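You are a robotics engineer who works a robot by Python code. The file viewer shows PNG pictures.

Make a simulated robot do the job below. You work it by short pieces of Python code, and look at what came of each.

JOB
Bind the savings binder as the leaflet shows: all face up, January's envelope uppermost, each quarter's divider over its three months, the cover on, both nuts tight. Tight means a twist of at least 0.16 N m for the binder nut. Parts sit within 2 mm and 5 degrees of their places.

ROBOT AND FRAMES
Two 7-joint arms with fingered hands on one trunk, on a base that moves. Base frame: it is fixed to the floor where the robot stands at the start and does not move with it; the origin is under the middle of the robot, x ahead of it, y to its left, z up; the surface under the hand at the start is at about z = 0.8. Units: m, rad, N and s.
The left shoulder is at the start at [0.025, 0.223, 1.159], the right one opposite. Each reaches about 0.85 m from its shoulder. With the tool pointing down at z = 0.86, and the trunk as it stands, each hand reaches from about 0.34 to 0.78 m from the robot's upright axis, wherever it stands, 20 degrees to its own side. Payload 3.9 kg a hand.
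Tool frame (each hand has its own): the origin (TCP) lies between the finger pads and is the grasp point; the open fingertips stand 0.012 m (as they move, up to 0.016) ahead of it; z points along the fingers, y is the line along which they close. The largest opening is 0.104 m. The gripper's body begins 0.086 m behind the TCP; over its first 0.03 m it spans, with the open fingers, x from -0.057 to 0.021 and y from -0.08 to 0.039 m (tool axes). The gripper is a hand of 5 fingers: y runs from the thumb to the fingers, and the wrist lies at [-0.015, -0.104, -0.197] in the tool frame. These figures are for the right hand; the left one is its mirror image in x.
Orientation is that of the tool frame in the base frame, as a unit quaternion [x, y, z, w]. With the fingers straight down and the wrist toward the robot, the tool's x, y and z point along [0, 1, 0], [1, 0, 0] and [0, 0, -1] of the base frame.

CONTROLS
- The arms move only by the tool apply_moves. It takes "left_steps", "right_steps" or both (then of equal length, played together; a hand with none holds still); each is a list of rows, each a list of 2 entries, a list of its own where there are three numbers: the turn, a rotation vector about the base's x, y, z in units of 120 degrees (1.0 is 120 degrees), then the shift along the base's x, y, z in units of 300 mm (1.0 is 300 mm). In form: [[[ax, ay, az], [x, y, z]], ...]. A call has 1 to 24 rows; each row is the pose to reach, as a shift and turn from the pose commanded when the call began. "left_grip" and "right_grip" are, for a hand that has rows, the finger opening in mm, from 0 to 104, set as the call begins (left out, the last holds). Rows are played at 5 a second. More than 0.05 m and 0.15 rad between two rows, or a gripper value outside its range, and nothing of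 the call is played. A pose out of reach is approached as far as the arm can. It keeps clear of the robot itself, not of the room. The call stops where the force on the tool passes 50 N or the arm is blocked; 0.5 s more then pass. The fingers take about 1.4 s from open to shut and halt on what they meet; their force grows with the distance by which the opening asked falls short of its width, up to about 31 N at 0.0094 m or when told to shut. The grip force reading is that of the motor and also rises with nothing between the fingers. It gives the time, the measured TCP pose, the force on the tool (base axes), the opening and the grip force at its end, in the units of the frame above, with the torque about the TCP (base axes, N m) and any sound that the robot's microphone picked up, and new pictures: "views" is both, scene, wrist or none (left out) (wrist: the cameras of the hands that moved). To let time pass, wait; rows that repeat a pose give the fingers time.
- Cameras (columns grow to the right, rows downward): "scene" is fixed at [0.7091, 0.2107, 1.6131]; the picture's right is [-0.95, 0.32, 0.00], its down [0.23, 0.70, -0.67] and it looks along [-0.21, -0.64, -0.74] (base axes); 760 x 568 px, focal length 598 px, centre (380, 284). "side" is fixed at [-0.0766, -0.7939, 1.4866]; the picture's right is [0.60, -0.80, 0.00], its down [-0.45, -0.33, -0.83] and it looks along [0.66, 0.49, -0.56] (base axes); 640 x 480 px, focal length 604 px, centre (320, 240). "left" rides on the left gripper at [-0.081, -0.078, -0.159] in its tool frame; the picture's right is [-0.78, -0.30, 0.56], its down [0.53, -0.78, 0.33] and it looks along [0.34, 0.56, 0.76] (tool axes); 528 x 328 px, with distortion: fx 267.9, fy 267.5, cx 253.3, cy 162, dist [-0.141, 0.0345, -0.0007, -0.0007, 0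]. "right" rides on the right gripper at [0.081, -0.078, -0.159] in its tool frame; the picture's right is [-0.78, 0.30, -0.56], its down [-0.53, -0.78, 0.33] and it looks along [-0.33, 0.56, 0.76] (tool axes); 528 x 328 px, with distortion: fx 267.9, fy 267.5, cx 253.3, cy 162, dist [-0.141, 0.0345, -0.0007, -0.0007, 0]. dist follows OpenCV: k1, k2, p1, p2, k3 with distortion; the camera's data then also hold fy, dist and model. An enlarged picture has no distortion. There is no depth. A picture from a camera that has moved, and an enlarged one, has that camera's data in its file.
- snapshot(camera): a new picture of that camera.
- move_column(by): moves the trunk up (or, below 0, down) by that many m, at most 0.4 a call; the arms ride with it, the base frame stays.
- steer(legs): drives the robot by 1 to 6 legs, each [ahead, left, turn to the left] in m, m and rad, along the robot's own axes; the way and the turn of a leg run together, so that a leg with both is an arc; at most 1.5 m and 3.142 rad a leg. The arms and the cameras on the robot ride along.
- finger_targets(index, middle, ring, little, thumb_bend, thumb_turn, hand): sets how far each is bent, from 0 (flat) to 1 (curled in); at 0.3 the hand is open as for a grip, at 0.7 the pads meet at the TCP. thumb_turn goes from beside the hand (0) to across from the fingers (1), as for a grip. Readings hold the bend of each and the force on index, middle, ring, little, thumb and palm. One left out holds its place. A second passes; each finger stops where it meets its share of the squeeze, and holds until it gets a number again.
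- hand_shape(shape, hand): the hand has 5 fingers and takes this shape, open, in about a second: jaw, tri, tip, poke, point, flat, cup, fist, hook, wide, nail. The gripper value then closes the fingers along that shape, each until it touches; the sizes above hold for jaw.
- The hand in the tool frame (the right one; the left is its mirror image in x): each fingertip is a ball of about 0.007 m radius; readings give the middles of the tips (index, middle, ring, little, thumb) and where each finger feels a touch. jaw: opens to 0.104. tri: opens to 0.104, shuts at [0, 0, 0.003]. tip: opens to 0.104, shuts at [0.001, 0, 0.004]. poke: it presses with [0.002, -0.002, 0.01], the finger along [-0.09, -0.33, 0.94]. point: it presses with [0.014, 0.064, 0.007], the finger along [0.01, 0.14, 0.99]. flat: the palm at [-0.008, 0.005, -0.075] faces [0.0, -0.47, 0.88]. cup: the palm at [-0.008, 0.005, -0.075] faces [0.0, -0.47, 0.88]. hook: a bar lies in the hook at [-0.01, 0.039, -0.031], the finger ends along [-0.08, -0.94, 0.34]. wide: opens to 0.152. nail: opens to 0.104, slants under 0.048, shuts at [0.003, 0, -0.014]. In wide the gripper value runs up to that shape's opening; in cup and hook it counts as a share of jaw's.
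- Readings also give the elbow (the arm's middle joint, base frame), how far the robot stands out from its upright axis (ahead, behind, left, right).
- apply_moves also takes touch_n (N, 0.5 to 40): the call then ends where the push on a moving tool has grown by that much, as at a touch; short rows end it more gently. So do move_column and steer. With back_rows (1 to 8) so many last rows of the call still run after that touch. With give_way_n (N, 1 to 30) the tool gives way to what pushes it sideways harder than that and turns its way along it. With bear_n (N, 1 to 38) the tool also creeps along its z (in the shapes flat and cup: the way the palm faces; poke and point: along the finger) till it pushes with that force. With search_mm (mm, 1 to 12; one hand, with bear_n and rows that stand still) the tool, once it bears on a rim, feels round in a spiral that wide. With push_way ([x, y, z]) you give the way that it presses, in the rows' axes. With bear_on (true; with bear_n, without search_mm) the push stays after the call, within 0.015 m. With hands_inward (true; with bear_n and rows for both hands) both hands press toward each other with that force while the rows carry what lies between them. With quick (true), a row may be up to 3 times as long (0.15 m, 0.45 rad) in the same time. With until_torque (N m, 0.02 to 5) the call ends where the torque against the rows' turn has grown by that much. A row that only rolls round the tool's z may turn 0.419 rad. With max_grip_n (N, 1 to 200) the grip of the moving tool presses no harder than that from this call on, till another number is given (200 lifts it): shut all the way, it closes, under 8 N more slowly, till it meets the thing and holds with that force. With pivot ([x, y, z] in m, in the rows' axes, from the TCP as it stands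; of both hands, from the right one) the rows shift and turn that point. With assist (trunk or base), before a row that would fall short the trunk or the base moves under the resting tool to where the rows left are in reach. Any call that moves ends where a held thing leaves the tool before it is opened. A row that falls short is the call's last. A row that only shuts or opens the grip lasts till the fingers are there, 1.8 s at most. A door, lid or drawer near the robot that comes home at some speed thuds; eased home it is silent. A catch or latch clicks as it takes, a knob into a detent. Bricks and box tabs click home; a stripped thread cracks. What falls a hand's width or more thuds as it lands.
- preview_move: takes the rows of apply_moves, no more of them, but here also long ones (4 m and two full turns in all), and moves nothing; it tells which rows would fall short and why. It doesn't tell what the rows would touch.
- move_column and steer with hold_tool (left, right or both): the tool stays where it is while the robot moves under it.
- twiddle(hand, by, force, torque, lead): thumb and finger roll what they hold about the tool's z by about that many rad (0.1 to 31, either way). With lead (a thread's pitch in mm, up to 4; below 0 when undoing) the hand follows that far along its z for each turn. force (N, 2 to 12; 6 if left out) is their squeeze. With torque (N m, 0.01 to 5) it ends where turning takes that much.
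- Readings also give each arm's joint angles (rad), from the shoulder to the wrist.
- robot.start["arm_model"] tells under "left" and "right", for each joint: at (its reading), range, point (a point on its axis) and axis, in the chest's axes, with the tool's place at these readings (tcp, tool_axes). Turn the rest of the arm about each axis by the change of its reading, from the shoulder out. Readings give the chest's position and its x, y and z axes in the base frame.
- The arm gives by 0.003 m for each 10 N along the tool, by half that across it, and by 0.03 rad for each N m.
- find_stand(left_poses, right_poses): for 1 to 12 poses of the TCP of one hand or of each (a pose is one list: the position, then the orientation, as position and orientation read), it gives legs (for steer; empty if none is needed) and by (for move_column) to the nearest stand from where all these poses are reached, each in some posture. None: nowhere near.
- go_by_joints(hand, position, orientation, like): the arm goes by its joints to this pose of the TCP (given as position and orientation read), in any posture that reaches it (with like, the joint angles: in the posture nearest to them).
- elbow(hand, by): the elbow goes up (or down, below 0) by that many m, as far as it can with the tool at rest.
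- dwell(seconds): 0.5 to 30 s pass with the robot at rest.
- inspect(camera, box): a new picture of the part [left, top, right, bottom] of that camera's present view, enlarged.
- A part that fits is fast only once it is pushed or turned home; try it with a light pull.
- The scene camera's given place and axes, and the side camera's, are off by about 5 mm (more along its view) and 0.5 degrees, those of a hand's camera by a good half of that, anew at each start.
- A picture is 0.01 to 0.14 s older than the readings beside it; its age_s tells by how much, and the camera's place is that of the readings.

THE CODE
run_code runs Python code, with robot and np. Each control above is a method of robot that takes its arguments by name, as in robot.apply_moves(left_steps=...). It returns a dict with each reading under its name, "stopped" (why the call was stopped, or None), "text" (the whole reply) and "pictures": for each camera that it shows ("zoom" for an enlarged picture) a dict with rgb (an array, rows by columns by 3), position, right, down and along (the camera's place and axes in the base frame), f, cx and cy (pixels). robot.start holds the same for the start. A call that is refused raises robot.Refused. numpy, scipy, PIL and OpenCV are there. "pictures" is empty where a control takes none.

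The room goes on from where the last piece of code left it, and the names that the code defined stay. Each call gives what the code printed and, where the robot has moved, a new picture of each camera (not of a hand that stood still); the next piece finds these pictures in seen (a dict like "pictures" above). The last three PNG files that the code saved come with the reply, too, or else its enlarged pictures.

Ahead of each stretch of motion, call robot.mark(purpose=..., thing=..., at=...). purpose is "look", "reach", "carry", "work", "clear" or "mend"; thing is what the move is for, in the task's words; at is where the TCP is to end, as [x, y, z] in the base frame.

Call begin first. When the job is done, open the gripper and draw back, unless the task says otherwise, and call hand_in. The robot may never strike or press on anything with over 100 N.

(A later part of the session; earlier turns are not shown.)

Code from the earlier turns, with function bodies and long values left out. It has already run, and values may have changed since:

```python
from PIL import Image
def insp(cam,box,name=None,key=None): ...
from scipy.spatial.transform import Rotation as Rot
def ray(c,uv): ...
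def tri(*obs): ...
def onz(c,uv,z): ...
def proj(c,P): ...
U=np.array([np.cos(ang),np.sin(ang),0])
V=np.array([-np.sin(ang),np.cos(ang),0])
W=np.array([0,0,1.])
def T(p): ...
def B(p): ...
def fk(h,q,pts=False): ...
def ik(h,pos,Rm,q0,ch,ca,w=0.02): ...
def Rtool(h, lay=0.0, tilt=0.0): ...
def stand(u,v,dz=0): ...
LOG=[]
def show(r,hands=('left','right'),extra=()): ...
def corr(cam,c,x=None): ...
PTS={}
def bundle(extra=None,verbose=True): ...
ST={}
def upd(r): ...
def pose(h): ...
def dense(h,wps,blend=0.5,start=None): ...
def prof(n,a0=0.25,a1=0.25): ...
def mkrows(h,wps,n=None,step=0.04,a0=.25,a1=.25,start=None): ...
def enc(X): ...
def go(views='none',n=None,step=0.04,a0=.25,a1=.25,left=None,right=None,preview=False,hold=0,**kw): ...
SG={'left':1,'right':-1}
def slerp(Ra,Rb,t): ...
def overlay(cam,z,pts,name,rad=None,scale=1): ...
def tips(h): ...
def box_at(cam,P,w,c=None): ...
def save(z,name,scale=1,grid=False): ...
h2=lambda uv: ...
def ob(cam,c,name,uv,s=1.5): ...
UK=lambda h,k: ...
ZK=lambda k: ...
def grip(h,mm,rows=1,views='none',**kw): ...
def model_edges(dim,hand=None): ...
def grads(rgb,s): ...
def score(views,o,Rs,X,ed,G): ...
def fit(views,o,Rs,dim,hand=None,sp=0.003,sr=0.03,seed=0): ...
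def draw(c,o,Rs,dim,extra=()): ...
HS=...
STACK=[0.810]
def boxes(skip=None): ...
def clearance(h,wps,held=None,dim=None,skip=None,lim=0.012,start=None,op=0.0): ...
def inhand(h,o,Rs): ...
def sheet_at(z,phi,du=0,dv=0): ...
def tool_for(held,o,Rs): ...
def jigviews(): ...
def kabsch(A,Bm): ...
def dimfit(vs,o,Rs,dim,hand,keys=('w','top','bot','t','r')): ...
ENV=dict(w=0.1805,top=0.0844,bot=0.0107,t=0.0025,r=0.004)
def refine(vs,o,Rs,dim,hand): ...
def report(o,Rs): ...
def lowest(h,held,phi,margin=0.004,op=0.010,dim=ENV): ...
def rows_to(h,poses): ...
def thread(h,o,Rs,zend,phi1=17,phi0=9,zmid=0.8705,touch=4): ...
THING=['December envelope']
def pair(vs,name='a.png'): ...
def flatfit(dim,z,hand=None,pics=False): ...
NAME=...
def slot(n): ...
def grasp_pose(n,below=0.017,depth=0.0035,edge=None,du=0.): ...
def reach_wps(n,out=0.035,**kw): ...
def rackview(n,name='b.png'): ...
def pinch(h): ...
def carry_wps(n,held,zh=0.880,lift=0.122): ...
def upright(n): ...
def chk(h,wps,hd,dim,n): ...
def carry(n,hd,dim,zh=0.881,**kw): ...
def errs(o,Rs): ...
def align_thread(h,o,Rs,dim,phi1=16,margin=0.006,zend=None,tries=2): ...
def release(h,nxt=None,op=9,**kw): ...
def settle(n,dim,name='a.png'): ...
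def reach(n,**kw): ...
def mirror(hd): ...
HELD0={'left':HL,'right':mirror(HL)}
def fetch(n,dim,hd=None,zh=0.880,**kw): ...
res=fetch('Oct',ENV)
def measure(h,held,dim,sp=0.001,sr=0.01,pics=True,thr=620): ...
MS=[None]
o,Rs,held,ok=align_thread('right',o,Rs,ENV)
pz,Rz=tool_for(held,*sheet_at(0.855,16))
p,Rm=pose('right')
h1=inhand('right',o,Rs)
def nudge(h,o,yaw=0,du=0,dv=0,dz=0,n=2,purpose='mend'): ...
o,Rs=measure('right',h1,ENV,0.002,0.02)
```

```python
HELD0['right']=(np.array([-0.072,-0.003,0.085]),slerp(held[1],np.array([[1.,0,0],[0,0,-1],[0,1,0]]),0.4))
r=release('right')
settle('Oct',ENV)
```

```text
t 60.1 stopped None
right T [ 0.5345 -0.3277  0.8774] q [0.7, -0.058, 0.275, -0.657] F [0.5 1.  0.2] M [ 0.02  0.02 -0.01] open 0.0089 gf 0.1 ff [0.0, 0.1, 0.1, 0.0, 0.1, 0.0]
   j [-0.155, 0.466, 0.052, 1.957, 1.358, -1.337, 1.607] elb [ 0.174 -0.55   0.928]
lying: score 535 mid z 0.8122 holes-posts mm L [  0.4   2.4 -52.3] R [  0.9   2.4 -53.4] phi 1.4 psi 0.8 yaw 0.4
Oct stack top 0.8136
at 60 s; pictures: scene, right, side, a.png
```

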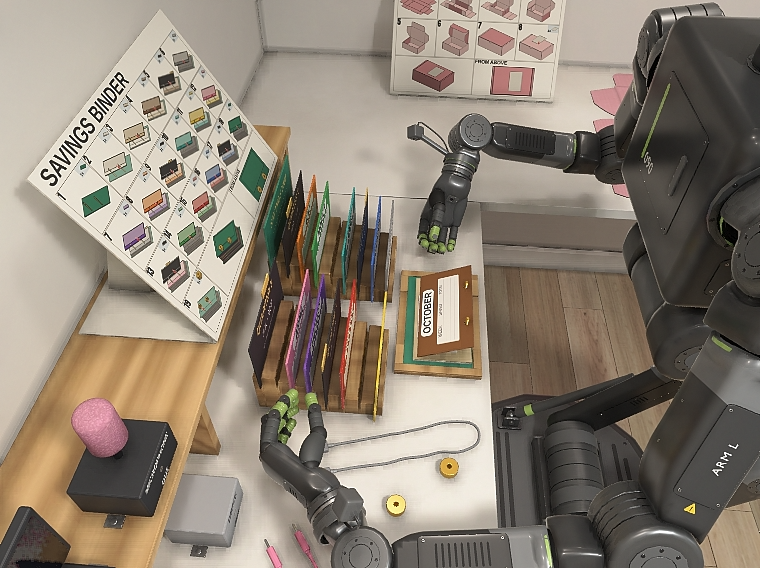

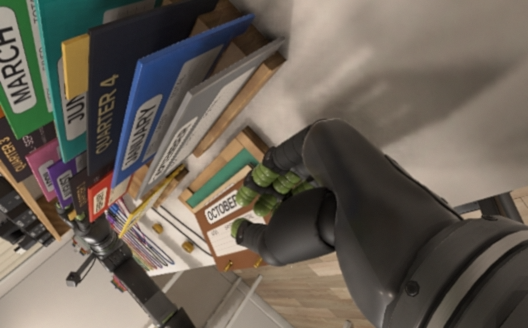

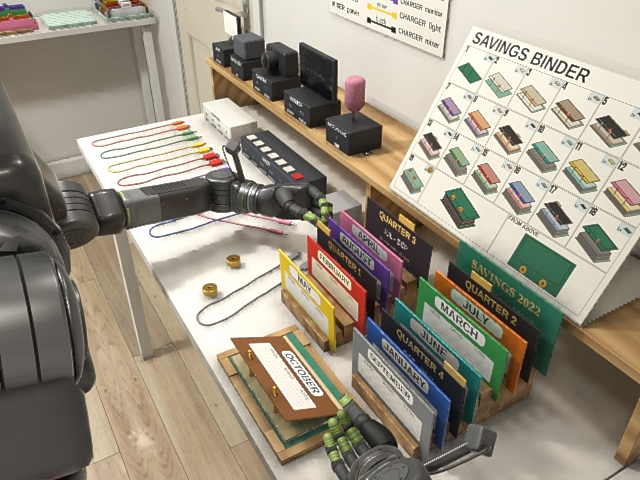

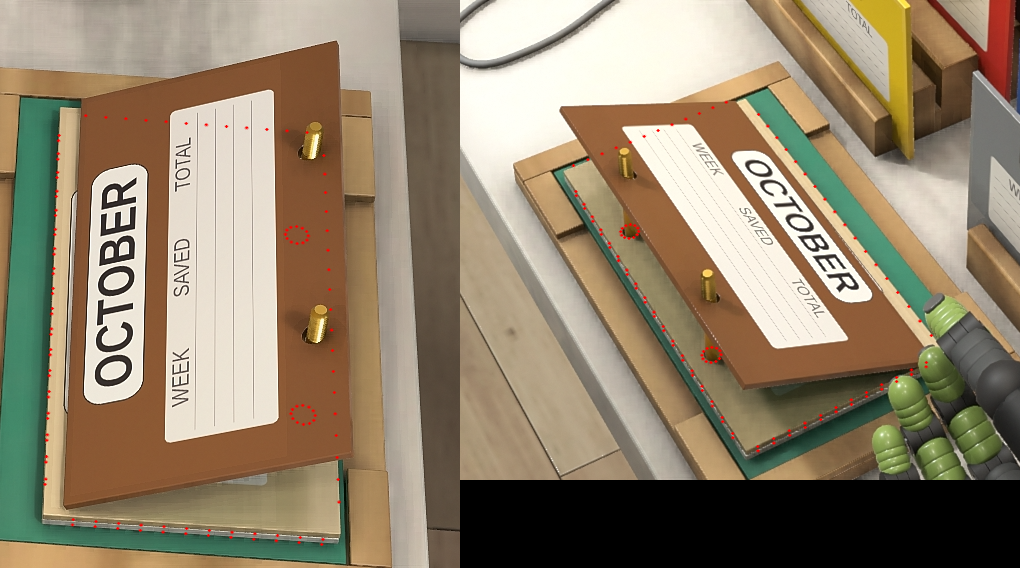

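```python
STACK[0]=0.816
vs=jigviews();o,Rs=sheet_at(0.852,-24)
o,Rs,sc=fit(vs,o,Rs,ENV,None,0.002,0.03);o,Rs,sc=refine(vs,o,Rs,ENV,None);print(sc);report(o,Rs)
print('far corners z',[(o+Rs@np.array([.0844,b_,-.0014]))[2] for b_ in(.09,-.09)])
pair([dict(rgb=draw(c,o,Rs,ENV)) for c in vs])
def Rpush(h,beta):
    return Rot.from_rotvec(U*SG[h]*np.deg2rad(beta)).as_matrix()@Rtool(h,90,0)
Rp=Rpush('right',60);print(T(Rp.T))
p,Rm=pose('right')
wps=[(B([0.485,-0.290,0.905]),slerp(Rm,Rp,0.8),0.03),(B([0.478,-0.267,0.882]),Rp,0.008),(B([0.478,-0.267,0.853]),Rp)]
print(clearance('right',wps,op=0.009,lim=0.015))
go(right=wps,preview=True)
```

```text
656.2677030623372
holes-posts mm L [  0.4  -1.1 -14.1] R [  0.2  -1.1 -14.2] phi -23.4 psi 0.1 yaw -0.1
far corners z [np.float64(0.8161218860849662), np.float64(0.8159488113058518)]
[[ 1.     0.     0.   ]
 [ 0.    -0.866 -0.5  ]
 [ 0.     0.5   -0.866]]
{'hand-pR': (3.8, 0.98, 19)}
13 every row is in reach
right fingertips at the last pose, as now bent (base frame): [[0.34, -0.441, 0.845], [0.323, -0.435, 0.844], [0.309, -0.431, 0.848], [0.292, -0.433, 0.857], [0.342, -0.421, 0.857]]
at 60 s; pictures: scene, side, a.png
```

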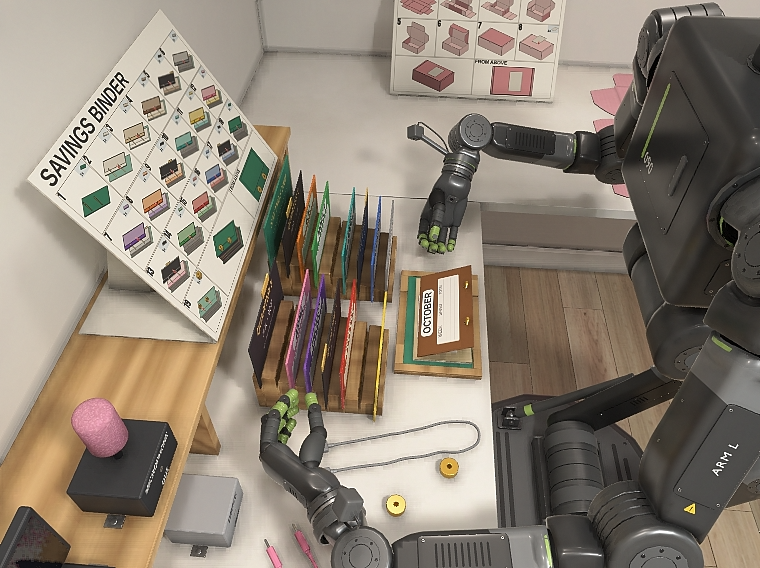

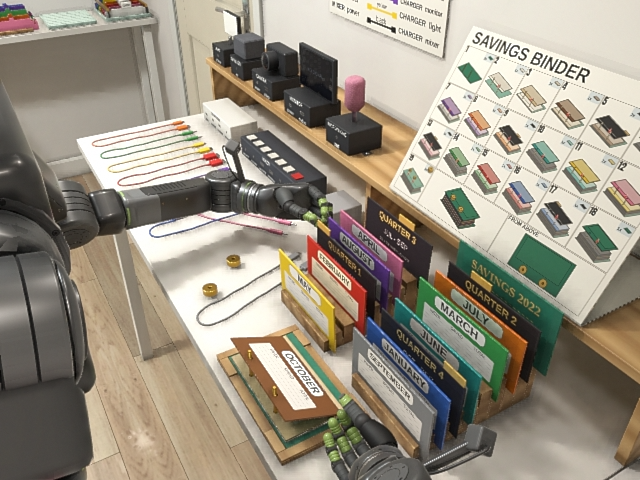

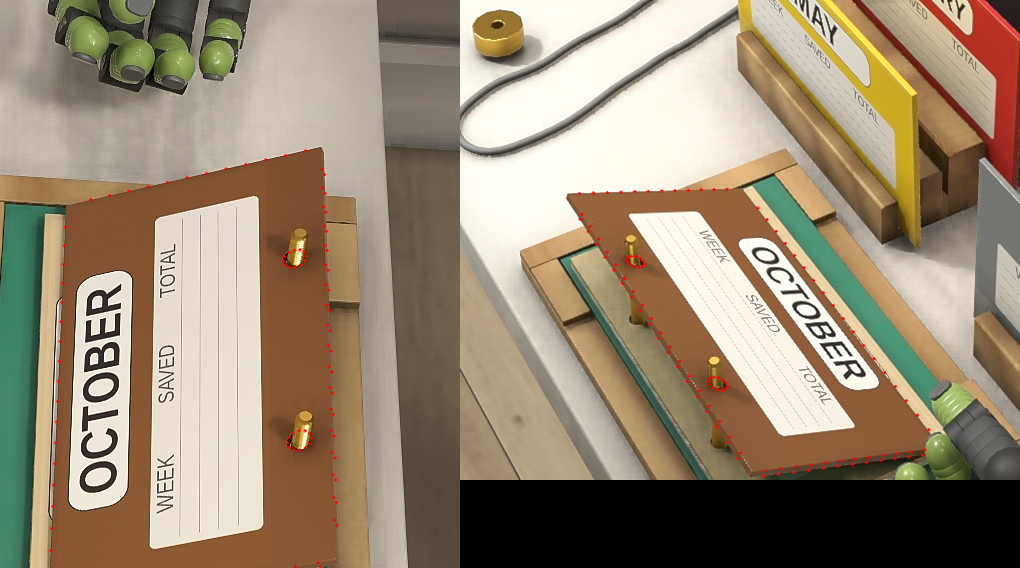

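```python
robot.mark(purpose='mend',thing='October envelope',at=wps[-1][0].tolist())
r=go(right=wps[:1]+[(B([0.478,-0.267,0.878]),Rp)],step=0.04);show(r,('right',))
r=go(right=[(B([0.478,-0.267,0.852]),Rp)],n=5,a0=.1,a1=.1,touch_n=5);show(r,('right',));print(r.get('right_touch'))
pair(jigviews())
```

```text
t 62.9 stopped None
right T [ 0.4794 -0.2687  0.8784] q [0.948, -0.189, 0.051, -0.251] F [ 0.4 -0.4  0.2] M [-0.01  0.02  0.02] open 0.0089 gf 0.1 ff [0.0, 0.1, 0.0, 0.0, 0.1, 0.0]
   j [0.789, 0.56, -1.18, 2.236, 0.962, -2.007, 3.005] elb [ 0.407 -0.566  1.019]
t 65.1 stopped None
right T [ 0.4778 -0.267   0.8524] q [0.947, -0.191, 0.053, -0.254] F [ 0.4 -0.4 -0.5] M [-0.    0.01 -0.01] open 0.0089 gf 0.2 ff [0.1, 0.1, 0.0, 0.0, 0.1, 0.0]
   j [0.745, 0.574, -1.213, 2.203, 0.892, -1.943, 2.972] elb [ 0.399 -0.567  1.013]
None
at 65 s; pictures: scene, right, side, a.png
```

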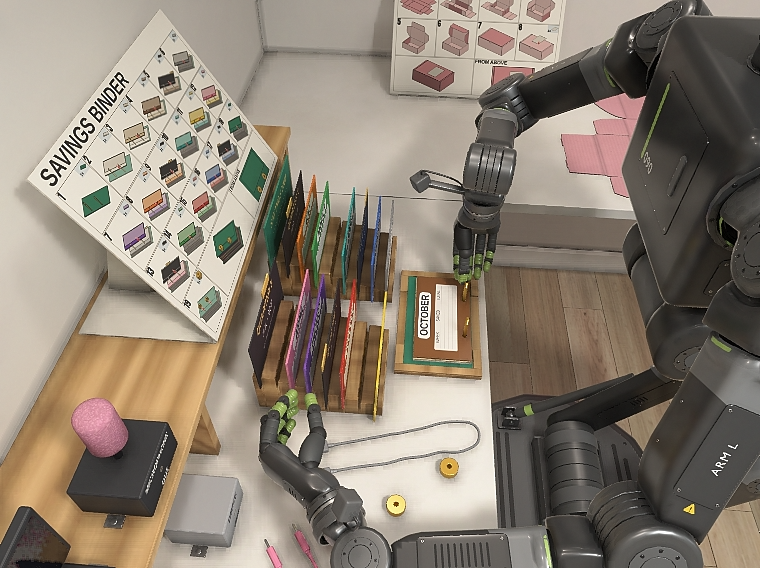

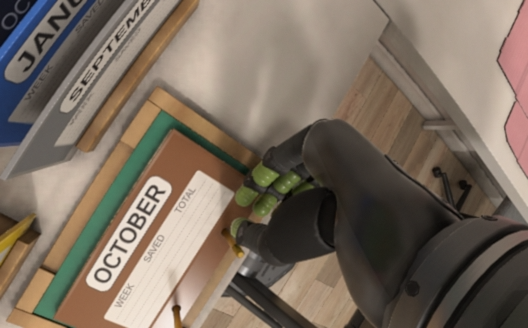

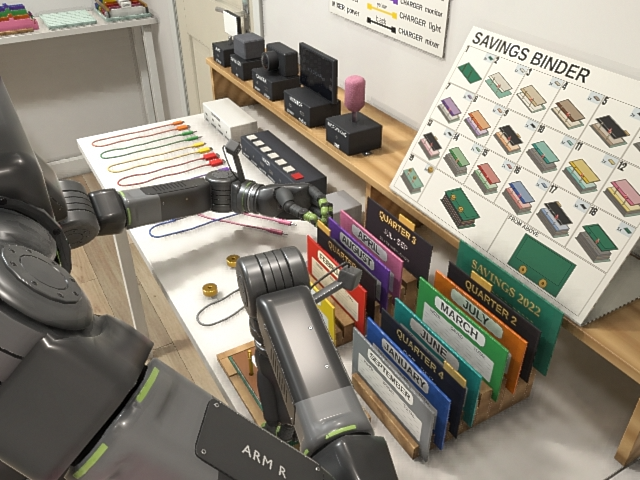

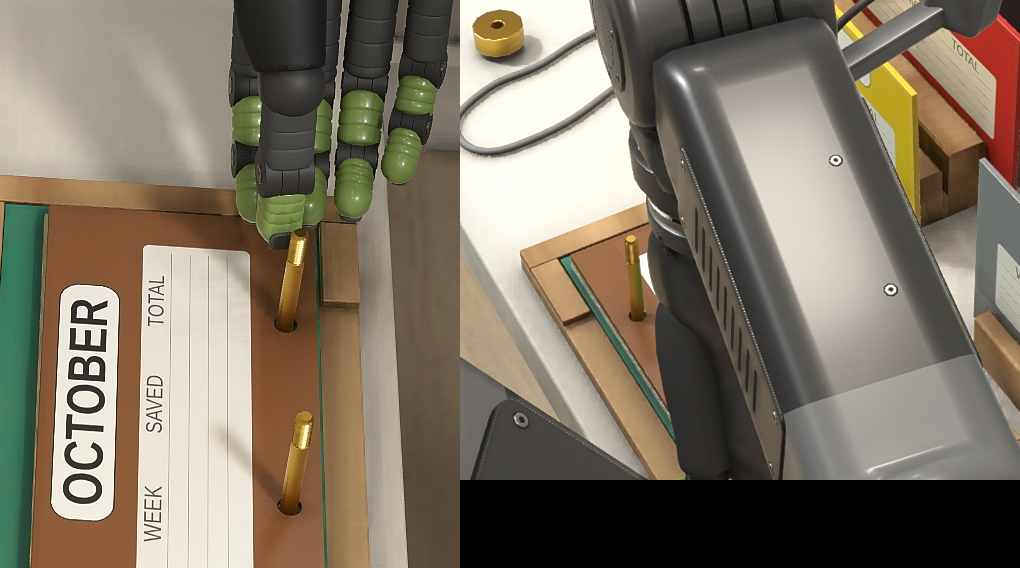

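```python
STACK[0]=0.819
THING[0]=NAME['Q4'];h='right'
pg,Rg=grasp_pose('Q4',depth=0.0035);p,Rm=pose(h);g=T(pg)
wps=[(B([0.485,-0.30,0.905]),slerp(Rm,Rg,0.12),0.03),(B([0.56,-0.445,0.905]),slerp(Rm,Rg,0.75),0.04),(B([g[0],-0.445,g[2]]),Rg,0.012),(pg,Rg)]
c=clearance(h,wps,skip='Q4',op=0.008,lim=0.012);print(c,len(mkrows(h,wps,None,0.04,.15,.45)))
go(right=wps,step=0.04,a0=.15,a1=.45,preview=True)
```

```text
{'hand-pR': (4.1, 0.0, 19), 'hand-Jan': (1.8, 0.99, 19), 'hand-Jun': (-5.5, 1.0, 6)} 22
22 every row is in reach
right fingertips at the last pose, as now bent (base frame): [[0.46, -0.625, 0.906], [0.461, -0.625, 0.888], [0.459, -0.629, 0.873], [0.456, -0.641, 0.858], [0.438, -0.617, 0.9]]
at 65 s; pictures: scene, side
```

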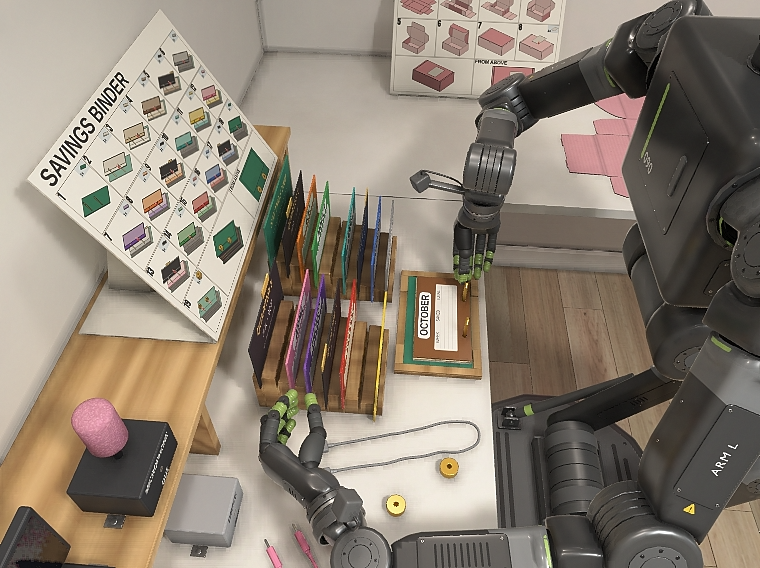

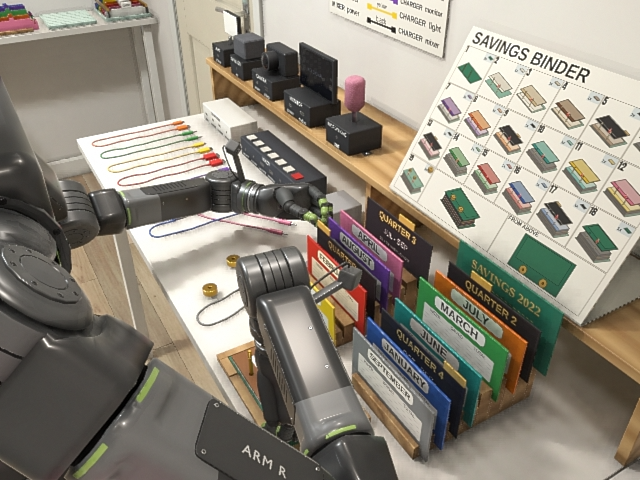

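```python
robot.mark(purpose='reach',thing=THING[0],at=pg.tolist())
r=go(right=wps,step=0.04,a0=.15,a1=.45);show(r,(h,));print('err',T(pose(h)[0]-pg)*1000)
STACK[0]=0.816;settle('Oct',ENV)
rackview('Q4')
```

```text
t 70.3 stopped None
right T [ 0.6549 -0.4034  0.899 ] q [0.589, 0.393, 0.589, -0.389] F [-0.6  0.1  0.1] M [ 0.01  0.   -0.06] open 0.0089 gf 0.0 ff [0.1, 0.3, 0.1, 0.0, 0.0, 0.1]
   j [0.253, 0.84, -0.59, 1.332, -0.293, 0.794, 2.621] elb [ 0.269 -0.642  1.005]
err [-0.189  -0.1152 -0.6   ]
lying: score 831 mid z 0.8173 holes-posts mm L [  0.   -0.6 -47.9] R [ -0.3  -0.5 -47.6] phi 0.1 psi -0.2 yaw -0.2
Oct stack top 0.8187
at 70 s; pictures: scene, right, side, a.png, b.png
```

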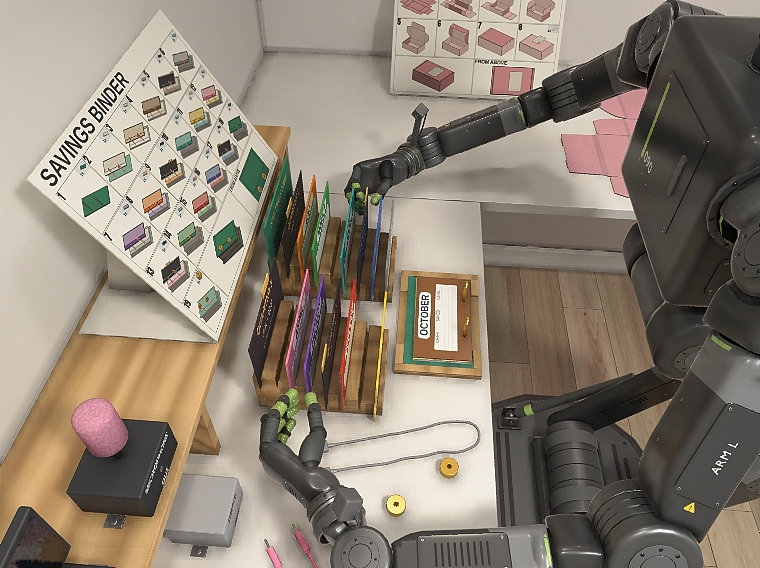

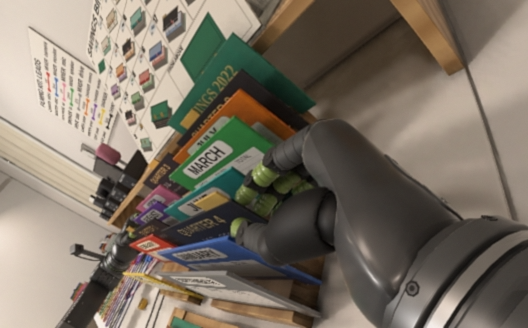

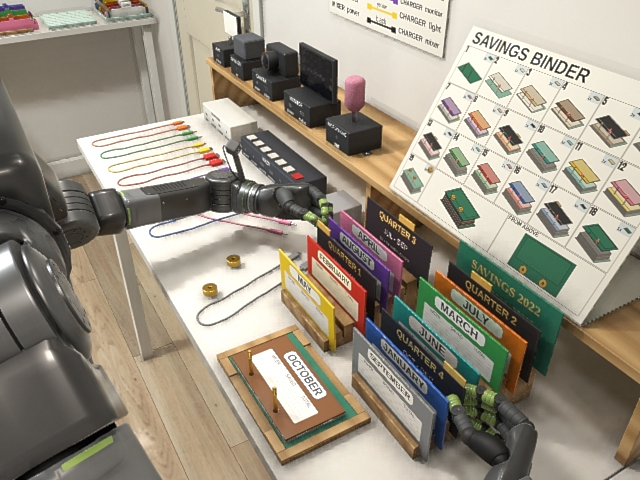

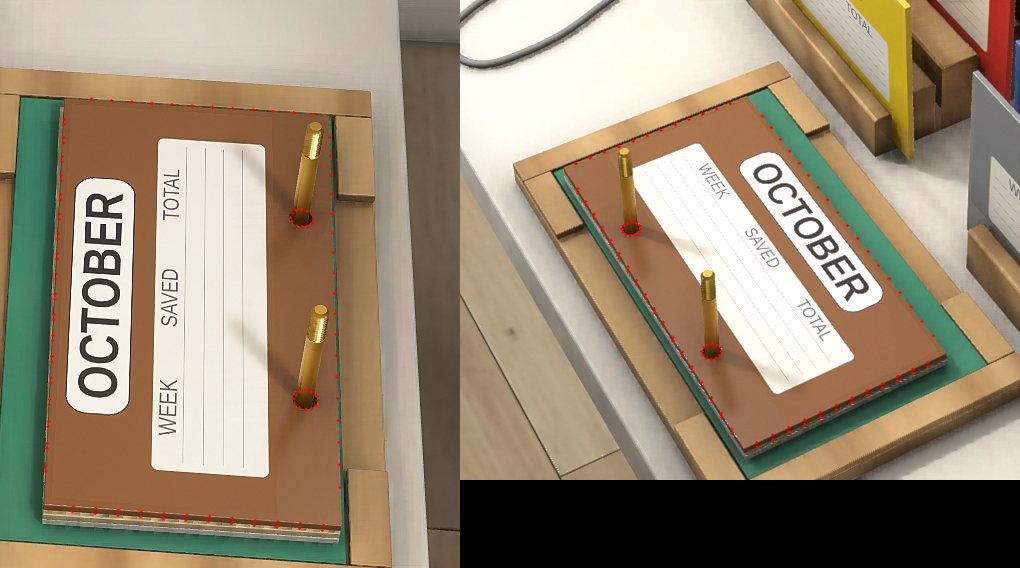

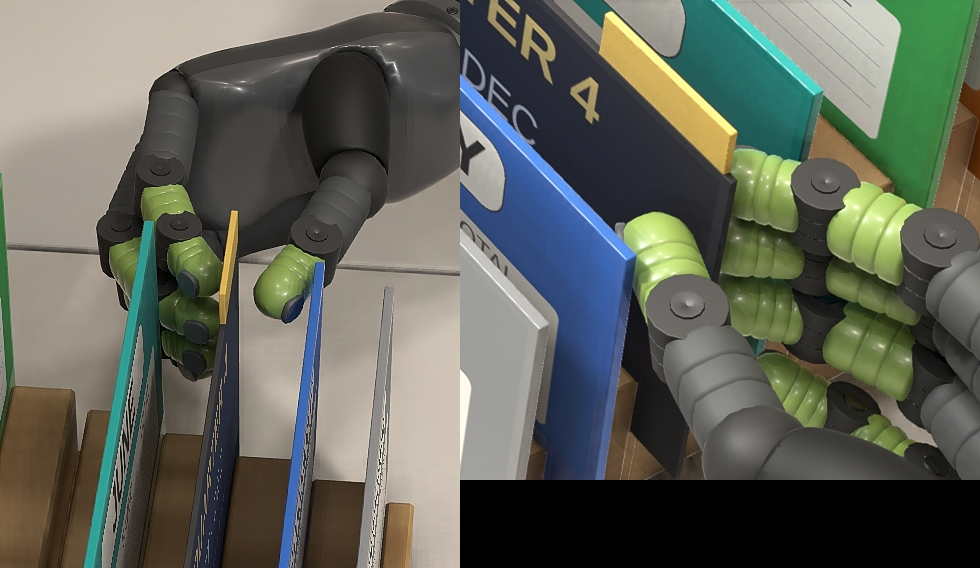

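```python
DIV=dict(ENV,t=0.0025)
_,wps=carry_wps('Q4',HELD0['right'],0.882)
r=go(right=wps,step=0.038,a0=.28,a1=.22,preview=True);print(r.keys())
ch=np.array(ST['chest position']);ca=np.array(ST['chest axes']).T
X=mkrows('right',wps,None,0.038,.28,.22);p0,R0=pose('right');q=np.array(ST['right_joint angles'])
for x in X:
    q,e,er,Pj=ik('right',p0+x[:3],Rot.from_rotvec(x[3:]).as_matrix()@R0,q,ch,ca,0.01)
    print(np.round(q,2),round(e,4),round(er,3),np.round(T(Pj[3]),2))
Image.fromarray(np.zeros((8,8,3),np.uint8)).save('a.png')
```

```text
21 right hand would fall short: row 14, 15, 16, 17, 18, 19, 20, 21 (row 14: joint 3, 7 at its end (1 is at the shoulder); short by 0.013 m and 0.122 rad; another posture of the arm reaches the last pose; with assist the robot looks for a place from which the rows are in reach)
right fingertips at the last pose, as now bent (base frame): [[0.393, -0.473, 0.883], [0.378, -0.466, 0.879], [0.362, -0.463, 0.876], [0.344, -0.468, 0.872], [0.383, -0.47, 0.905]]
dict_keys(['stopped', 'text', 'right hand would fall short', 'right fingertips at the last pose, as now bent (base frame)', 'pictures'])
[ 0.26  0.84 -0.59  1.33 -0.29  0.79  2.63] 0.0 0.0 [ 0.27 -0.64  1.01]
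[ 0.26  0.87 -0.59  1.38 -0.29  0.77  2.65] 0.0 0.0 [ 0.27 -0.65  1.01]
[ 0.26  0.91 -0.58  1.44 -0.28  0.73  2.68] 0.0 0.0 [ 0.27 -0.65  1.02]
[ 0.26  0.95 -0.58  1.51 -0.27  0.69  2.72] 0.0 0.0 [ 0.27 -0.66  1.03]
[ 0.28  1.01 -0.57  1.59 -0.26  0.64  2.78] 0.0 0.0 [ 0.27 -0.67  1.05]
[ 0.31  1.1  -0.6   1.7  -0.25  0.56  2.89] 0.0 0.0 [ 0.26 -0.69  1.07]
[ 0.35  1.17 -0.69  1.77 -0.23  0.48  2.98] 0.0 0.0 [ 0.26 -0.7   1.09]
[ 0.52  1.26 -0.93  1.84 -0.09  0.41  2.98] 0.0 0.0 [ 0.27 -0.71  1.13]
[ 0.8   1.32 -1.27  1.91  0.04  0.35  2.98] 0.0 0.0 [ 0.28 -0.71  1.16]
[ 1.18  1.34 -1.69  1.96  0.17  0.3   2.98] 0.0 0.0 [ 0.29 -0.72  1.18]
[ 1.55  1.32 -2.1   2.01  0.3   0.26  2.98] 0.0 0.0 [ 0.3  -0.72  1.21]
[ 1.82  1.27 -2.4   2.06  0.43  0.24  2.98] 0.0 0.0 [ 0.31 -0.71  1.23]
[ 1.95  1.22 -2.55  2.1   0.55  0.22  2.98] 0.0014 0.012 [ 0.32 -0.71  1.25]
[ 1.94  1.2  -2.55  2.15  0.63  0.17  2.98] 0.0059 0.047 [ 0.33 -0.7   1.25]
[ 1.94  1.18 -2.55  2.19  0.73  0.11  2.98] 0.0095 0.074 [ 0.33 -0.7   1.25]
[ 1.91  1.14 -2.55  2.21  0.82  0.07  2.98] 0.011 0.087 [ 0.35 -0.7   1.25]
[ 1.84  1.08 -2.55  2.18  0.88  0.09  2.98] 0.0099 0.084 [ 0.36 -0.69  1.25]
[ 1.76  1.02 -2.55  2.12  0.91  0.13  2.98] 0.0082 0.075 [ 0.38 -0.68  1.24]
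[ 1.7   0.98 -2.55  2.07  0.92  0.17  2.98] 0.0073 0.071 [ 0.39 -0.67  1.23]
[ 1.66  0.95 -2.55  2.04  0.94  0.19  2.98] 0.0068 0.069 [ 0.4  -0.66  1.22]
[ 1.64  0.94 -2.55  2.02  0.94  0.2   2.98] 0.0067 0.069 [ 0.4  -0.66  1.22]
at 70 s; pictures: scene, side, a.png
```

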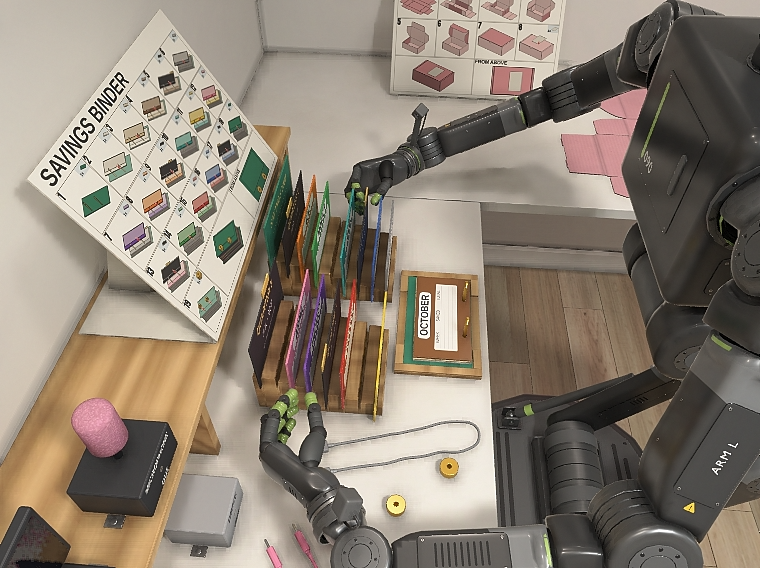

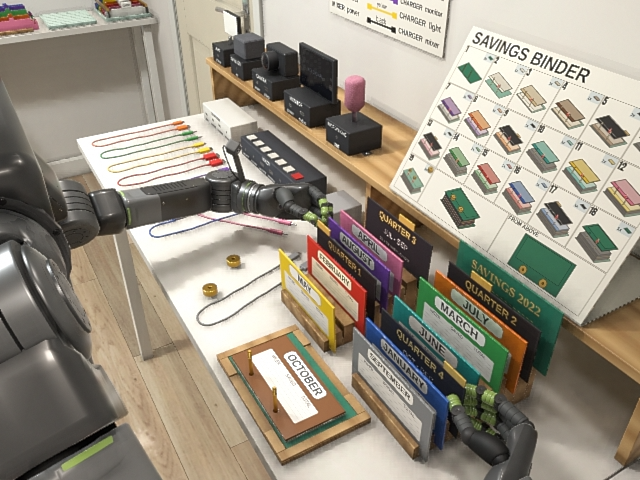

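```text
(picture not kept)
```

```python
def clear_poses(h,poses,held,dim,skip=None,lim=0.03):
    S=HS.copy()
    if h=='left':S[:,0]*=-1
    groups={'hand':S}
    if held is not None:
        aa,bb=np.meshgrid(np.linspace(-dim['bot'],dim['top']+.012,9),np.linspace(-dim['w']/2,dim['w']/2,13))
        Q=np.c_[aa.ravel(),bb.ravel(),aa.ravel()*0]@held[1].T+held[0];groups['sheet']=np.c_[Q,np.full(len(Q),.0015)]
    res={}
    for g,S in groups.items():
        Pw=np.array([T(S[:,:3]@R_.T+p_) for p_,R_ in poses])
        for n,(lo,hi) in boxes(skip).items():
            d=np.linalg.norm(np.maximum(np.maximum(np.array(lo)-Pw,Pw-np.array(hi)),0),axis=2)-S[:,3]
            i,j=np.unravel_index(d.argmin(),d.shape)
            if d[i,j]<lim:res[g+'-'+n]=(round(float(d[i,j])*1000,1),round(i/(len(poses)-1),2),int(j))
    return res
def jpath(h,qa,qb,n=21):
    out=[]
    for t in np.linspace(0,1,n):
        p_,R_=fk(h,qa+(qb-qa)*t);out.append((ch+ca@p_,ca@R_))
    return out
p0,R0=pose('right');Rg=Rtool('right',0,0)
pl_=p0+W*0.125
qa,e,er,_=ik('right',pl_,Rg,np.array(ST['right_joint angles']),ch,ca,0.01);print(qa,e,er)
ph,Rh=tool_for(HELD0['right'],*sheet_at(0.882,9))
like=np.array([-0.084,0.431,-0.051,2.044,1.222,-1.389,1.796])
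for dz,dv in ((0.06,0),(0.09,-0.03)):
    tg=ph+W*dz+V*dv
    qb,e,er,_=ik('right',tg,Rh,like,ch,ca,0.01);print(qb,e,er)
    ps=jpath('right',qa,qb)
    for p_,R_ in ps[::2]: print(np.round(T(p_),3),np.round(T(R_[:,2]),2),np.round(T(R_[:,1]),2))
    print(clear_poses('right',ps,HELD0['right'],DIV,'Q4'))
go(right=[(pl_,Rg)],n=8,preview=True)
```

```text
[ 0.3089  1.0773 -0.5731  1.6659 -0.2427  0.5973  2.8377] 2.493357635858302e-06 2.1435916423108972e-05
[ 0.0305  0.4753 -0.0239  2.0997  1.3496 -1.5232  1.9883] 1.1977610682568308e-06 9.027197723913331e-06
[ 0.655 -0.403  1.024] [0. 1. 0.] [1. 0. 0.]
[ 0.691 -0.408  1.044] [0.19 0.97 0.11] [ 0.98 -0.19 -0.03]
[ 0.719 -0.419  1.05 ] [0.37 0.91 0.18] [ 0.93 -0.35 -0.13]
[ 0.738 -0.43   1.042] [0.51 0.83 0.2 ] [ 0.85 -0.46 -0.27]
[ 0.745 -0.433  1.021] [0.61 0.77 0.17] [ 0.75 -0.5  -0.43]
[ 0.74  -0.426  0.995] [0.66 0.74 0.1 ] [ 0.64 -0.49 -0.59]
[ 0.722 -0.407  0.968] [0.65 0.76 0.01] [ 0.53 -0.43 -0.73]
[ 0.691 -0.378  0.947] [ 0.57  0.82 -0.05] [ 0.42 -0.35 -0.84]
[ 0.649 -0.345  0.937] [ 0.44  0.89 -0.08] [ 0.32 -0.24 -0.92]
[ 0.597 -0.313  0.939] [ 0.26  0.96 -0.06] [ 0.24 -0.13 -0.96]
[ 0.538 -0.289  0.952] [ 0.04  1.   -0.  ] [ 0.18 -0.01 -0.98]
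{'hand-Sep': (-4.9, np.float64(0.85), 9), 'hand-Jan': (-8.1, np.float64(0.8), 9), 'hand-Jun': (-6.2, np.float64(0.65), 15), 'hand-Mar': (1.9, np.float64(0.6), 6), 'hand-Jul': (18.5, np.float64(0.55), 6), 'sheet-shelf': (-1.5, np.float64(0.45), 108), 'sheet-leaf1': (-1.5, np.float64(0.4), 101), 'sheet-leaf2': (-1.5, np.float64(0.4), 114), 'sheet-rackl4': (29.9, np.float64(0.75), 108), 'sheet-rackl5': (26.6, np.float64(0.75), 108), 'sheet-May': (-1.5, np.float64(0.85), 108), 'sheet-Feb': (-1.5, np.float64(0.8), 100), 'sheet-Q1': (-1.5, np.float64(0.85), 114), 'sheet-Aug': (-1.5, np.float64(0.85), 116), 'sheet-Apr': (7.6, np.float64(0.8), 114), 'sheet-rackr5': (27.2, np.float64(0.7), 81), 'sheet-rackr6': (24.3, np.float64(0.65), 90), 'sheet-rackr7': (19.9, np.float64(0.65), 90), 'sheet-rackr8': (18.9, np.float64(0.6), 99), 'sheet-Sep': (-0.2, np.float64(0.8), 45), 'sheet-Jan': (-1.5, np.float64(0.7), 0), 'sheet-Jun': (-1.5, np.float64(0.6), 1), 'sheet-Mar': (-1.5, np.float64(0.55), 36), 'sheet-Jul': (-1.5, np.float64(0.45), 36), 'sheet-Q2': (-1.5, np.float64(0.45), 55), 'sheet-Cov': (-1.5, np.float64(0.4), 81)}
[ 0.0542  0.5503  0.0566  2.1182  1.4601 -1.5701  2.0214] 1.7349850565043333e-06 1.0747264367838389e-05
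[ 0.655 -0.403  1.024] [0. 1. 0.] [1. 0. 0.]
[ 0.693 -0.413  1.05 ] [0.2  0.97 0.12] [ 0.98 -0.2  -0.03]
[ 0.723 -0.429  1.061] [0.38 0.9  0.19] [ 0.92 -0.36 -0.13]
[ 0.742 -0.443  1.057] [0.53 0.82 0.22] [ 0.84 -0.47 -0.28]
[ 0.75  -0.451  1.04 ] [0.63 0.75 0.18] [ 0.74 -0.51 -0.44]
[ 0.745 -0.446  1.016] [0.68 0.72 0.11] [ 0.62 -0.49 -0.61]
[ 0.726 -0.429  0.992] [0.67 0.74 0.03] [ 0.51 -0.43 -0.74]
[ 0.695 -0.402  0.974] [ 0.59  0.8  -0.03] [ 0.41 -0.34 -0.85]
[ 0.652 -0.37   0.966] [ 0.46  0.89 -0.07] [ 0.31 -0.23 -0.92]
[ 0.599 -0.341  0.969] [ 0.27  0.96 -0.05] [ 0.24 -0.12 -0.96]
[ 0.538 -0.319  0.982] [ 0.04  1.   -0.  ] [ 0.18 -0.01 -0.98]
{'hand-Sep': (15.0, np.float64(0.85), 13), 'hand-Jan': (5.7, np.float64(0.8), 13), 'hand-Jun': (6.1, np.float64(0.75), 8), 'hand-Mar': (20.4, np.float64(0.65), 6), 'sheet-shelf': (2.4, np.float64(0.55), 109), 'sheet-leaf1': (-1.5, np.float64(0.4), 99), 'sheet-leaf2': (-1.5, np.float64(0.35), 115), 'sheet-May': (29.4, np.float64(0.85), 108), 'sheet-Feb': (7.7, np.float64(0.8), 108), 'sheet-Q1': (10.2, np.float64(0.8), 109), 'sheet-Aug': (20.3, np.float64(0.8), 111), 'sheet-Jan': (19.4, np.float64(0.8), 72), 'sheet-Jun': (0.1, np.float64(0.75), 81), 'sheet-Mar': (-1.5, np.float64(0.7), 99), 'sheet-Jul': (-1.5, np.float64(0.65), 82), 'sheet-Q2': (-1.5, np.float64(0.55), 72), 'sheet-Cov': (-1.5, np.float64(0.5), 81)}
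8 every row is in reach
right fingertips at the last pose, as now bent (base frame): [[0.46, -0.625, 1.031], [0.461, -0.625, 1.014], [0.459, -0.629, 0.998], [0.456, -0.641, 0.983], [0.438, -0.617, 1.025]]
at 70 s; pictures: scene, side
```

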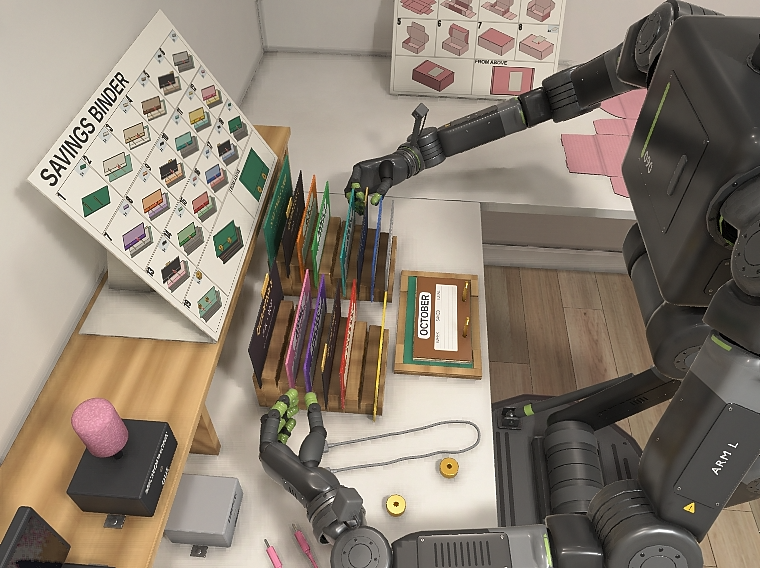

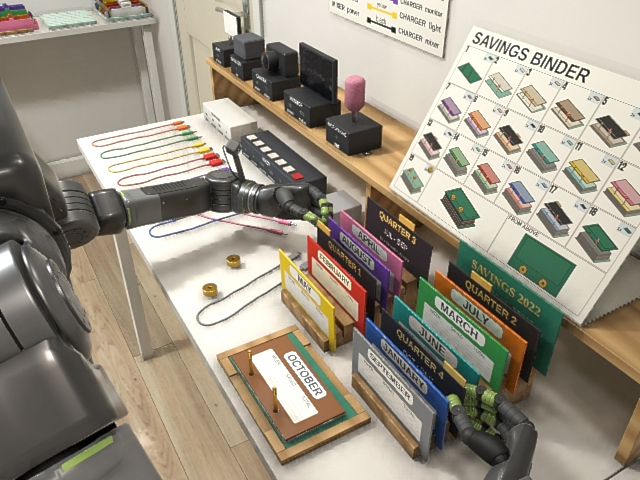

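```python
def Rz_(d): return Rot.from_rotvec(W*np.deg2rad(d)).as_matrix()
best=[]
for A_,yaw,lay in [((0.58,-0.40,1.05),-30,15),((0.56,-0.40,1.04),-25,20),((0.55,-0.39,1.04),-15,15),((0.55,-0.40,1.05),-35,25),((0.53,-0.39,1.04),-25,25),((0.53,-0.39,1.04),0,10)]:
    RA=Rz_(yaw)@Rtool('right',lay,0)
    wps=[(p0+W*0.125,Rg,0.022),(B(A_),RA)]
    q=np.array(ST['right_joint angles'])
    for x in mkrows('right',wps,None,0.038,.28,.22):
        q,e,er,Pj=ik('right',p0+x[:3],Rot.from_rotvec(x[3:]).as_matrix()@R0,q,ch,ca,0.01)
    tg=ph+W*0.07
    qb,_,_,_=ik('right',tg,Rh,like,ch,ca,0.01)
    ps=jpath('right',q,qb)
    print(A_,yaw,lay,np.round(q,2),round(e,4),'max u',max(T(p_)[0] for p_,_ in ps).round(3),'min z',min(p_[2] for p_,_ in ps).round(3))
    print('   ',clear_poses('right',ps,HELD0['right'],DIV,'Q4',0.04))
    print('   ',chk('right',wps,upright('Q4'),DIV,'Q4'))
    rr=robot.preview_move(right_steps=enc(mkrows('right',wps,None,0.038,.28,.22)));print('   ',rr['text'].split('\n')[0])
```

```text
(0.58, -0.4, 1.05) -30 15 [-0.51  1.07  0.07  2.38 -0.1  -0.28  2.82] 0.0 max u 0.623 min z 0.928
    {'hand-Sep': (2.9, np.float64(0.65), 6), 'hand-Jan': (16.2, np.float64(0.65), 0), 'sheet-rackl1': (38.9, np.float64(0.75), 108), 'sheet-May': (-0.5, np.float64(0.8), 111), 'sheet-Feb': (5.8, np.float64(0.85), 116), 'sheet-Q1': (21.0, np.float64(0.8), 116), 'sheet-Aug': (37.1, np.float64(0.8), 116), 'sheet-rackr0': (31.8, np.float64(0.65), 99), 'sheet-rackr1': (21.9, np.float64(0.6), 99), 'sheet-rackr2': (10.4, np.float64(0.6), 108), 'sheet-rackr3': (2.7, np.float64(0.6), 108), 'sheet-rackr4': (3.5, np.float64(0.5), 108), 'sheet-rackr5': (12.3, np.float64(0.45), 108), 'sheet-rackr6': (21.8, np.float64(0.55), 113), 'sheet-rackr7': (28.9, np.float64(0.6), 116), 'sheet-rackr8':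 (39.5, np.float64(0.55), 116), 'sheet-Sep': (-1.5, np.float64(0.6), 38), 'sheet-Jan': (-1.5, np.float64(0.45), 46), 'sheet-Jun': (-1.5, np.float64(0.35), 82), 'sheet-Mar': (-1.5, np.float64(0.4), 104), 'sheet-Jul': (-1.5, np.float64(0.45), 115), 'sheet-Q2': (11.3, np.float64(0.4), 116), 'sheet-Cov': (35.4, np.float64(0.4), 116)}
    {'hand-Jun': (-4.9, 0.11, 6)}
    every row is in reach
(0.56, -0.4, 1.04) -25 20 [-0.67  1.15  0.18  2.37 -0.02 -0.16  2.85] 0.0 max u 0.613 min z 0.924
    {'hand-Sep': (8.7, np.float64(0.7), 6), 'hand-Jan': (20.2, np.float64(0.7), 0), 'sheet-May': (5.3, np.float64(0.85), 113), 'sheet-Feb': (5.7, np.float64(0.85), 116), 'sheet-Q1': (28.0, np.float64(0.85), 116), 'sheet-rackr0': (29.6, np.float64(0.65), 99), 'sheet-rackr1': (16.6, np.float64(0.65), 108), 'sheet-rackr2': (8.7, np.float64(0.65), 108), 'sheet-rackr3': (2.5, np.float64(0.6), 108), 'sheet-rackr4': (3.9, np.float64(0.5), 108), 'sheet-rackr5': (13.7, np.float64(0.55), 111), 'sheet-rackr6': (21.6, np.float64(0.6), 114), 'sheet-rackr7': (28.0, np.float64(0.6), 116), 'sheet-Sep': (-1.5, np.float64(0.5), 37), 'sheet-Jan': (-1.5, np.float64(0.45), 55), 'sheet-Jun': (-1.5, np.float64(0.3), 99), 'sheet-Mar': (-1.5, np.float64(0.4), 113), 'sheet-Jul': (-1.5, np.float64(0.45), 116), 'sheet-Q2': (20.4, np.float64(0.4), 116)}
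    {'hand-Jun': (-4.9, 0.11, 6)}
    every row is in reach
(0.55, -0.39, 1.04) -15 15 [-0.66  1.21  0.16  2.28 -0.04  0.07  2.81] 0.0 max u 0.626 min z 0.927
    {'hand-Sep': (3.5, np.float64(0.7), 6), 'hand-Jan': (13.0, np.float64(0.7), 0), 'sheet-May': (3.7, np.float64(0.85), 112), 'sheet-Feb': (8.2, np.float64(0.85), 115), 'sheet-Q1': (19.9, np.float64(0.85), 116), 'sheet-rackr0': (36.8, np.float64(0.7), 99), 'sheet-rackr1': (26.3, np.float64(0.65), 99), 'sheet-rackr2': (15.1, np.float64(0.65), 108), 'sheet-rackr3': (7.1, np.float64(0.65), 108), 'sheet-rackr4': (6.6, np.float64(0.6), 108), 'sheet-rackr5': (11.4, np.float64(0.5), 108), 'sheet-rackr6': (21.9, np.float64(0.55), 111), 'sheet-rackr7': (29.5, np.float64(0.65), 116), 'sheet-rackr8': (38.5, np.float64(0.6), 116), 'sheet-Sep': (-1.5, np.float64(0.5), 27), 'sheet-Jan': (-1.5, np.float64(0.45), 45), 'sheet-Jun': (-1.5, np.float64(0.45), 82), 'sheet-Mar': (-1.5, np.float64(0.4), 111), 'sheet-Jul': (-1.5, np.float64(0.5), 115), 'sheet-Q2': (9.4, np.float64(0.45), 116), 'sheet-Cov': (33.5, np.float64(0.45), 116)}
    {'hand-Jun': (-4.9, 0.14, 6)}
    every row is in reach
(0.55, -0.4, 1.05) -35 25 [-0.68  1.04  0.2   2.49  0.04 -0.39  2.82] 0.0045 max u 0.592 min z 0.926
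    {'hand-Sep': (18.1, np.float64(0.7), 1), 'hand-Jan': (31.4, np.float64(0.6), 0), 'sheet-May': (0.8, np.float64(0.8), 112), 'sheet-Feb': (16.4, np.float64(0.8), 116), 'sheet-Q1': (28.2, np.float64(0.8), 116), 'sheet-rackr0': (27.2, np.float64(0.6), 108), 'sheet-rackr1': (18.6, np.float64(0.6), 108), 'sheet-rackr2': (11.3, np.float64(0.55), 108), 'sheet-rackr3': (11.0, np.float64(0.5), 108), 'sheet-rackr4': (19.2, np.float64(0.5), 110), 'sheet-rackr5': (26.0, np.float64(0.55), 113), 'sheet-rackr6': (31.0, np.float64(0.6), 116), 'sheet-Sep': (-1.5, np.float64(0.45), 55), 'sheet-Jan': (-1.5, np.float64(0.4), 73), 'sheet-Jun': (-1.5, np.float64(0.35), 102), 'sheet-Mar': (-1.5, np.float64(0.45), 116), 'sheet-Jul': (17.6, np.float64(0.4), 116)}
    {}
    right hand would fall short: row 13 (row 13: joint 4 at its end (1 is at the shoulder); short by 0.004 m and 0.017 rad; the last pose is in reach with the trunk moved by 0.05 m; with assist the robot looks for a place from which the rows are in reach)
(0.53, -0.39, 1.04) -25 25 [-0.86  1.15  0.31  2.46  0.02 -0.19  2.87] 0.0 max u 0.589 min z 0.921
    {'hand-Sep': (14.7, np.float64(0.7), 0), 'hand-Jan': (33.3, np.float64(0.7), 0), 'sheet-May': (3.2, np.float64(0.85), 113), 'sheet-Feb': (12.7, np.float64(0.85), 116), 'sheet-Q1': (35.1, np.float64(0.85), 116), 'sheet-rackr0': (20.5, np.float64(0.65), 108), 'sheet-rackr1': (11.8, np.float64(0.6), 108), 'sheet-rackr2': (3.8, np.float64(0.6), 108), 'sheet-rackr3': (5.2, np.float64(0.5), 108), 'sheet-rackr4': (13.1, np.float64(0.55), 111), 'sheet-rackr5': (19.1, np.float64(0.6), 114), 'sheet-rackr6': (24.7, np.float64(0.6), 116), 'sheet-rackr7': (37.6, np.float64(0.55), 116), 'sheet-Sep': (-1.5, np.float64(0.45), 55), 'sheet-Jan': (-1.5, np.float64(0.3), 81), 'sheet-Jun': (-1.5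, np.float64(0.35), 110), 'sheet-Mar': (-1.5, np.float64(0.45), 116), 'sheet-Jul': (20.1, np.float64(0.45), 116)}
    {'hand-Jun': (-4.9, 0.1, 6)}
    every row is in reach
(0.53, -0.39, 1.04) 0 10 [-0.61  1.33  0.1   2.13  0.01  0.43  2.72] 0.0 max u 0.644 min z 0.931
    {'hand-Sep': (0.0, np.float64(0.75), 6), 'hand-Jan': (8.9, np.float64(0.75), 1), 'hand-Jun': (39.1, np.float64(0.7), 0), 'sheet-May': (4.4, np.float64(0.85), 111), 'sheet-Feb': (8.9, np.float64(0.85), 114), 'sheet-Q1': (15.6, np.float64(0.85), 116), 'sheet-Aug': (32.4, np.float64(0.85), 116), 'sheet-rackr1': (36.7, np.float64(0.7), 99), 'sheet-rackr2': (26.0, np.float64(0.7), 108), 'sheet-rackr3': (18.2, np.float64(0.7), 108), 'sheet-rackr4': (11.2, np.float64(0.65), 108), 'sheet-rackr5': (11.6, np.float64(0.6), 108), 'sheet-rackr6': (21.5, np.float64(0.55), 108), 'sheet-rackr7': (32.5, np.float64(0.6), 112), 'sheet-Sep': (-1.5, np.float64(0.75), 72), 'sheet-Jan': (-1.5, np.float64(0.55), 36), 'sheet-Jun': (-1.5, np.float64(0.45), 72), 'sheet-Mar': (-1.5, np.float64(0.45), 109), 'sheet-Jul': (-1.5, np.float64(0.6), 114), 'sheet-Q2': (-1.4, np.float64(0.55), 116), 'sheet-Cov': (21.1, np.float64(0.5), 116)}
    {'hand-Jun': (-4.9, 0.13, 6)}
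    every row is in reach
at 70 s; pictures: scene, side
```

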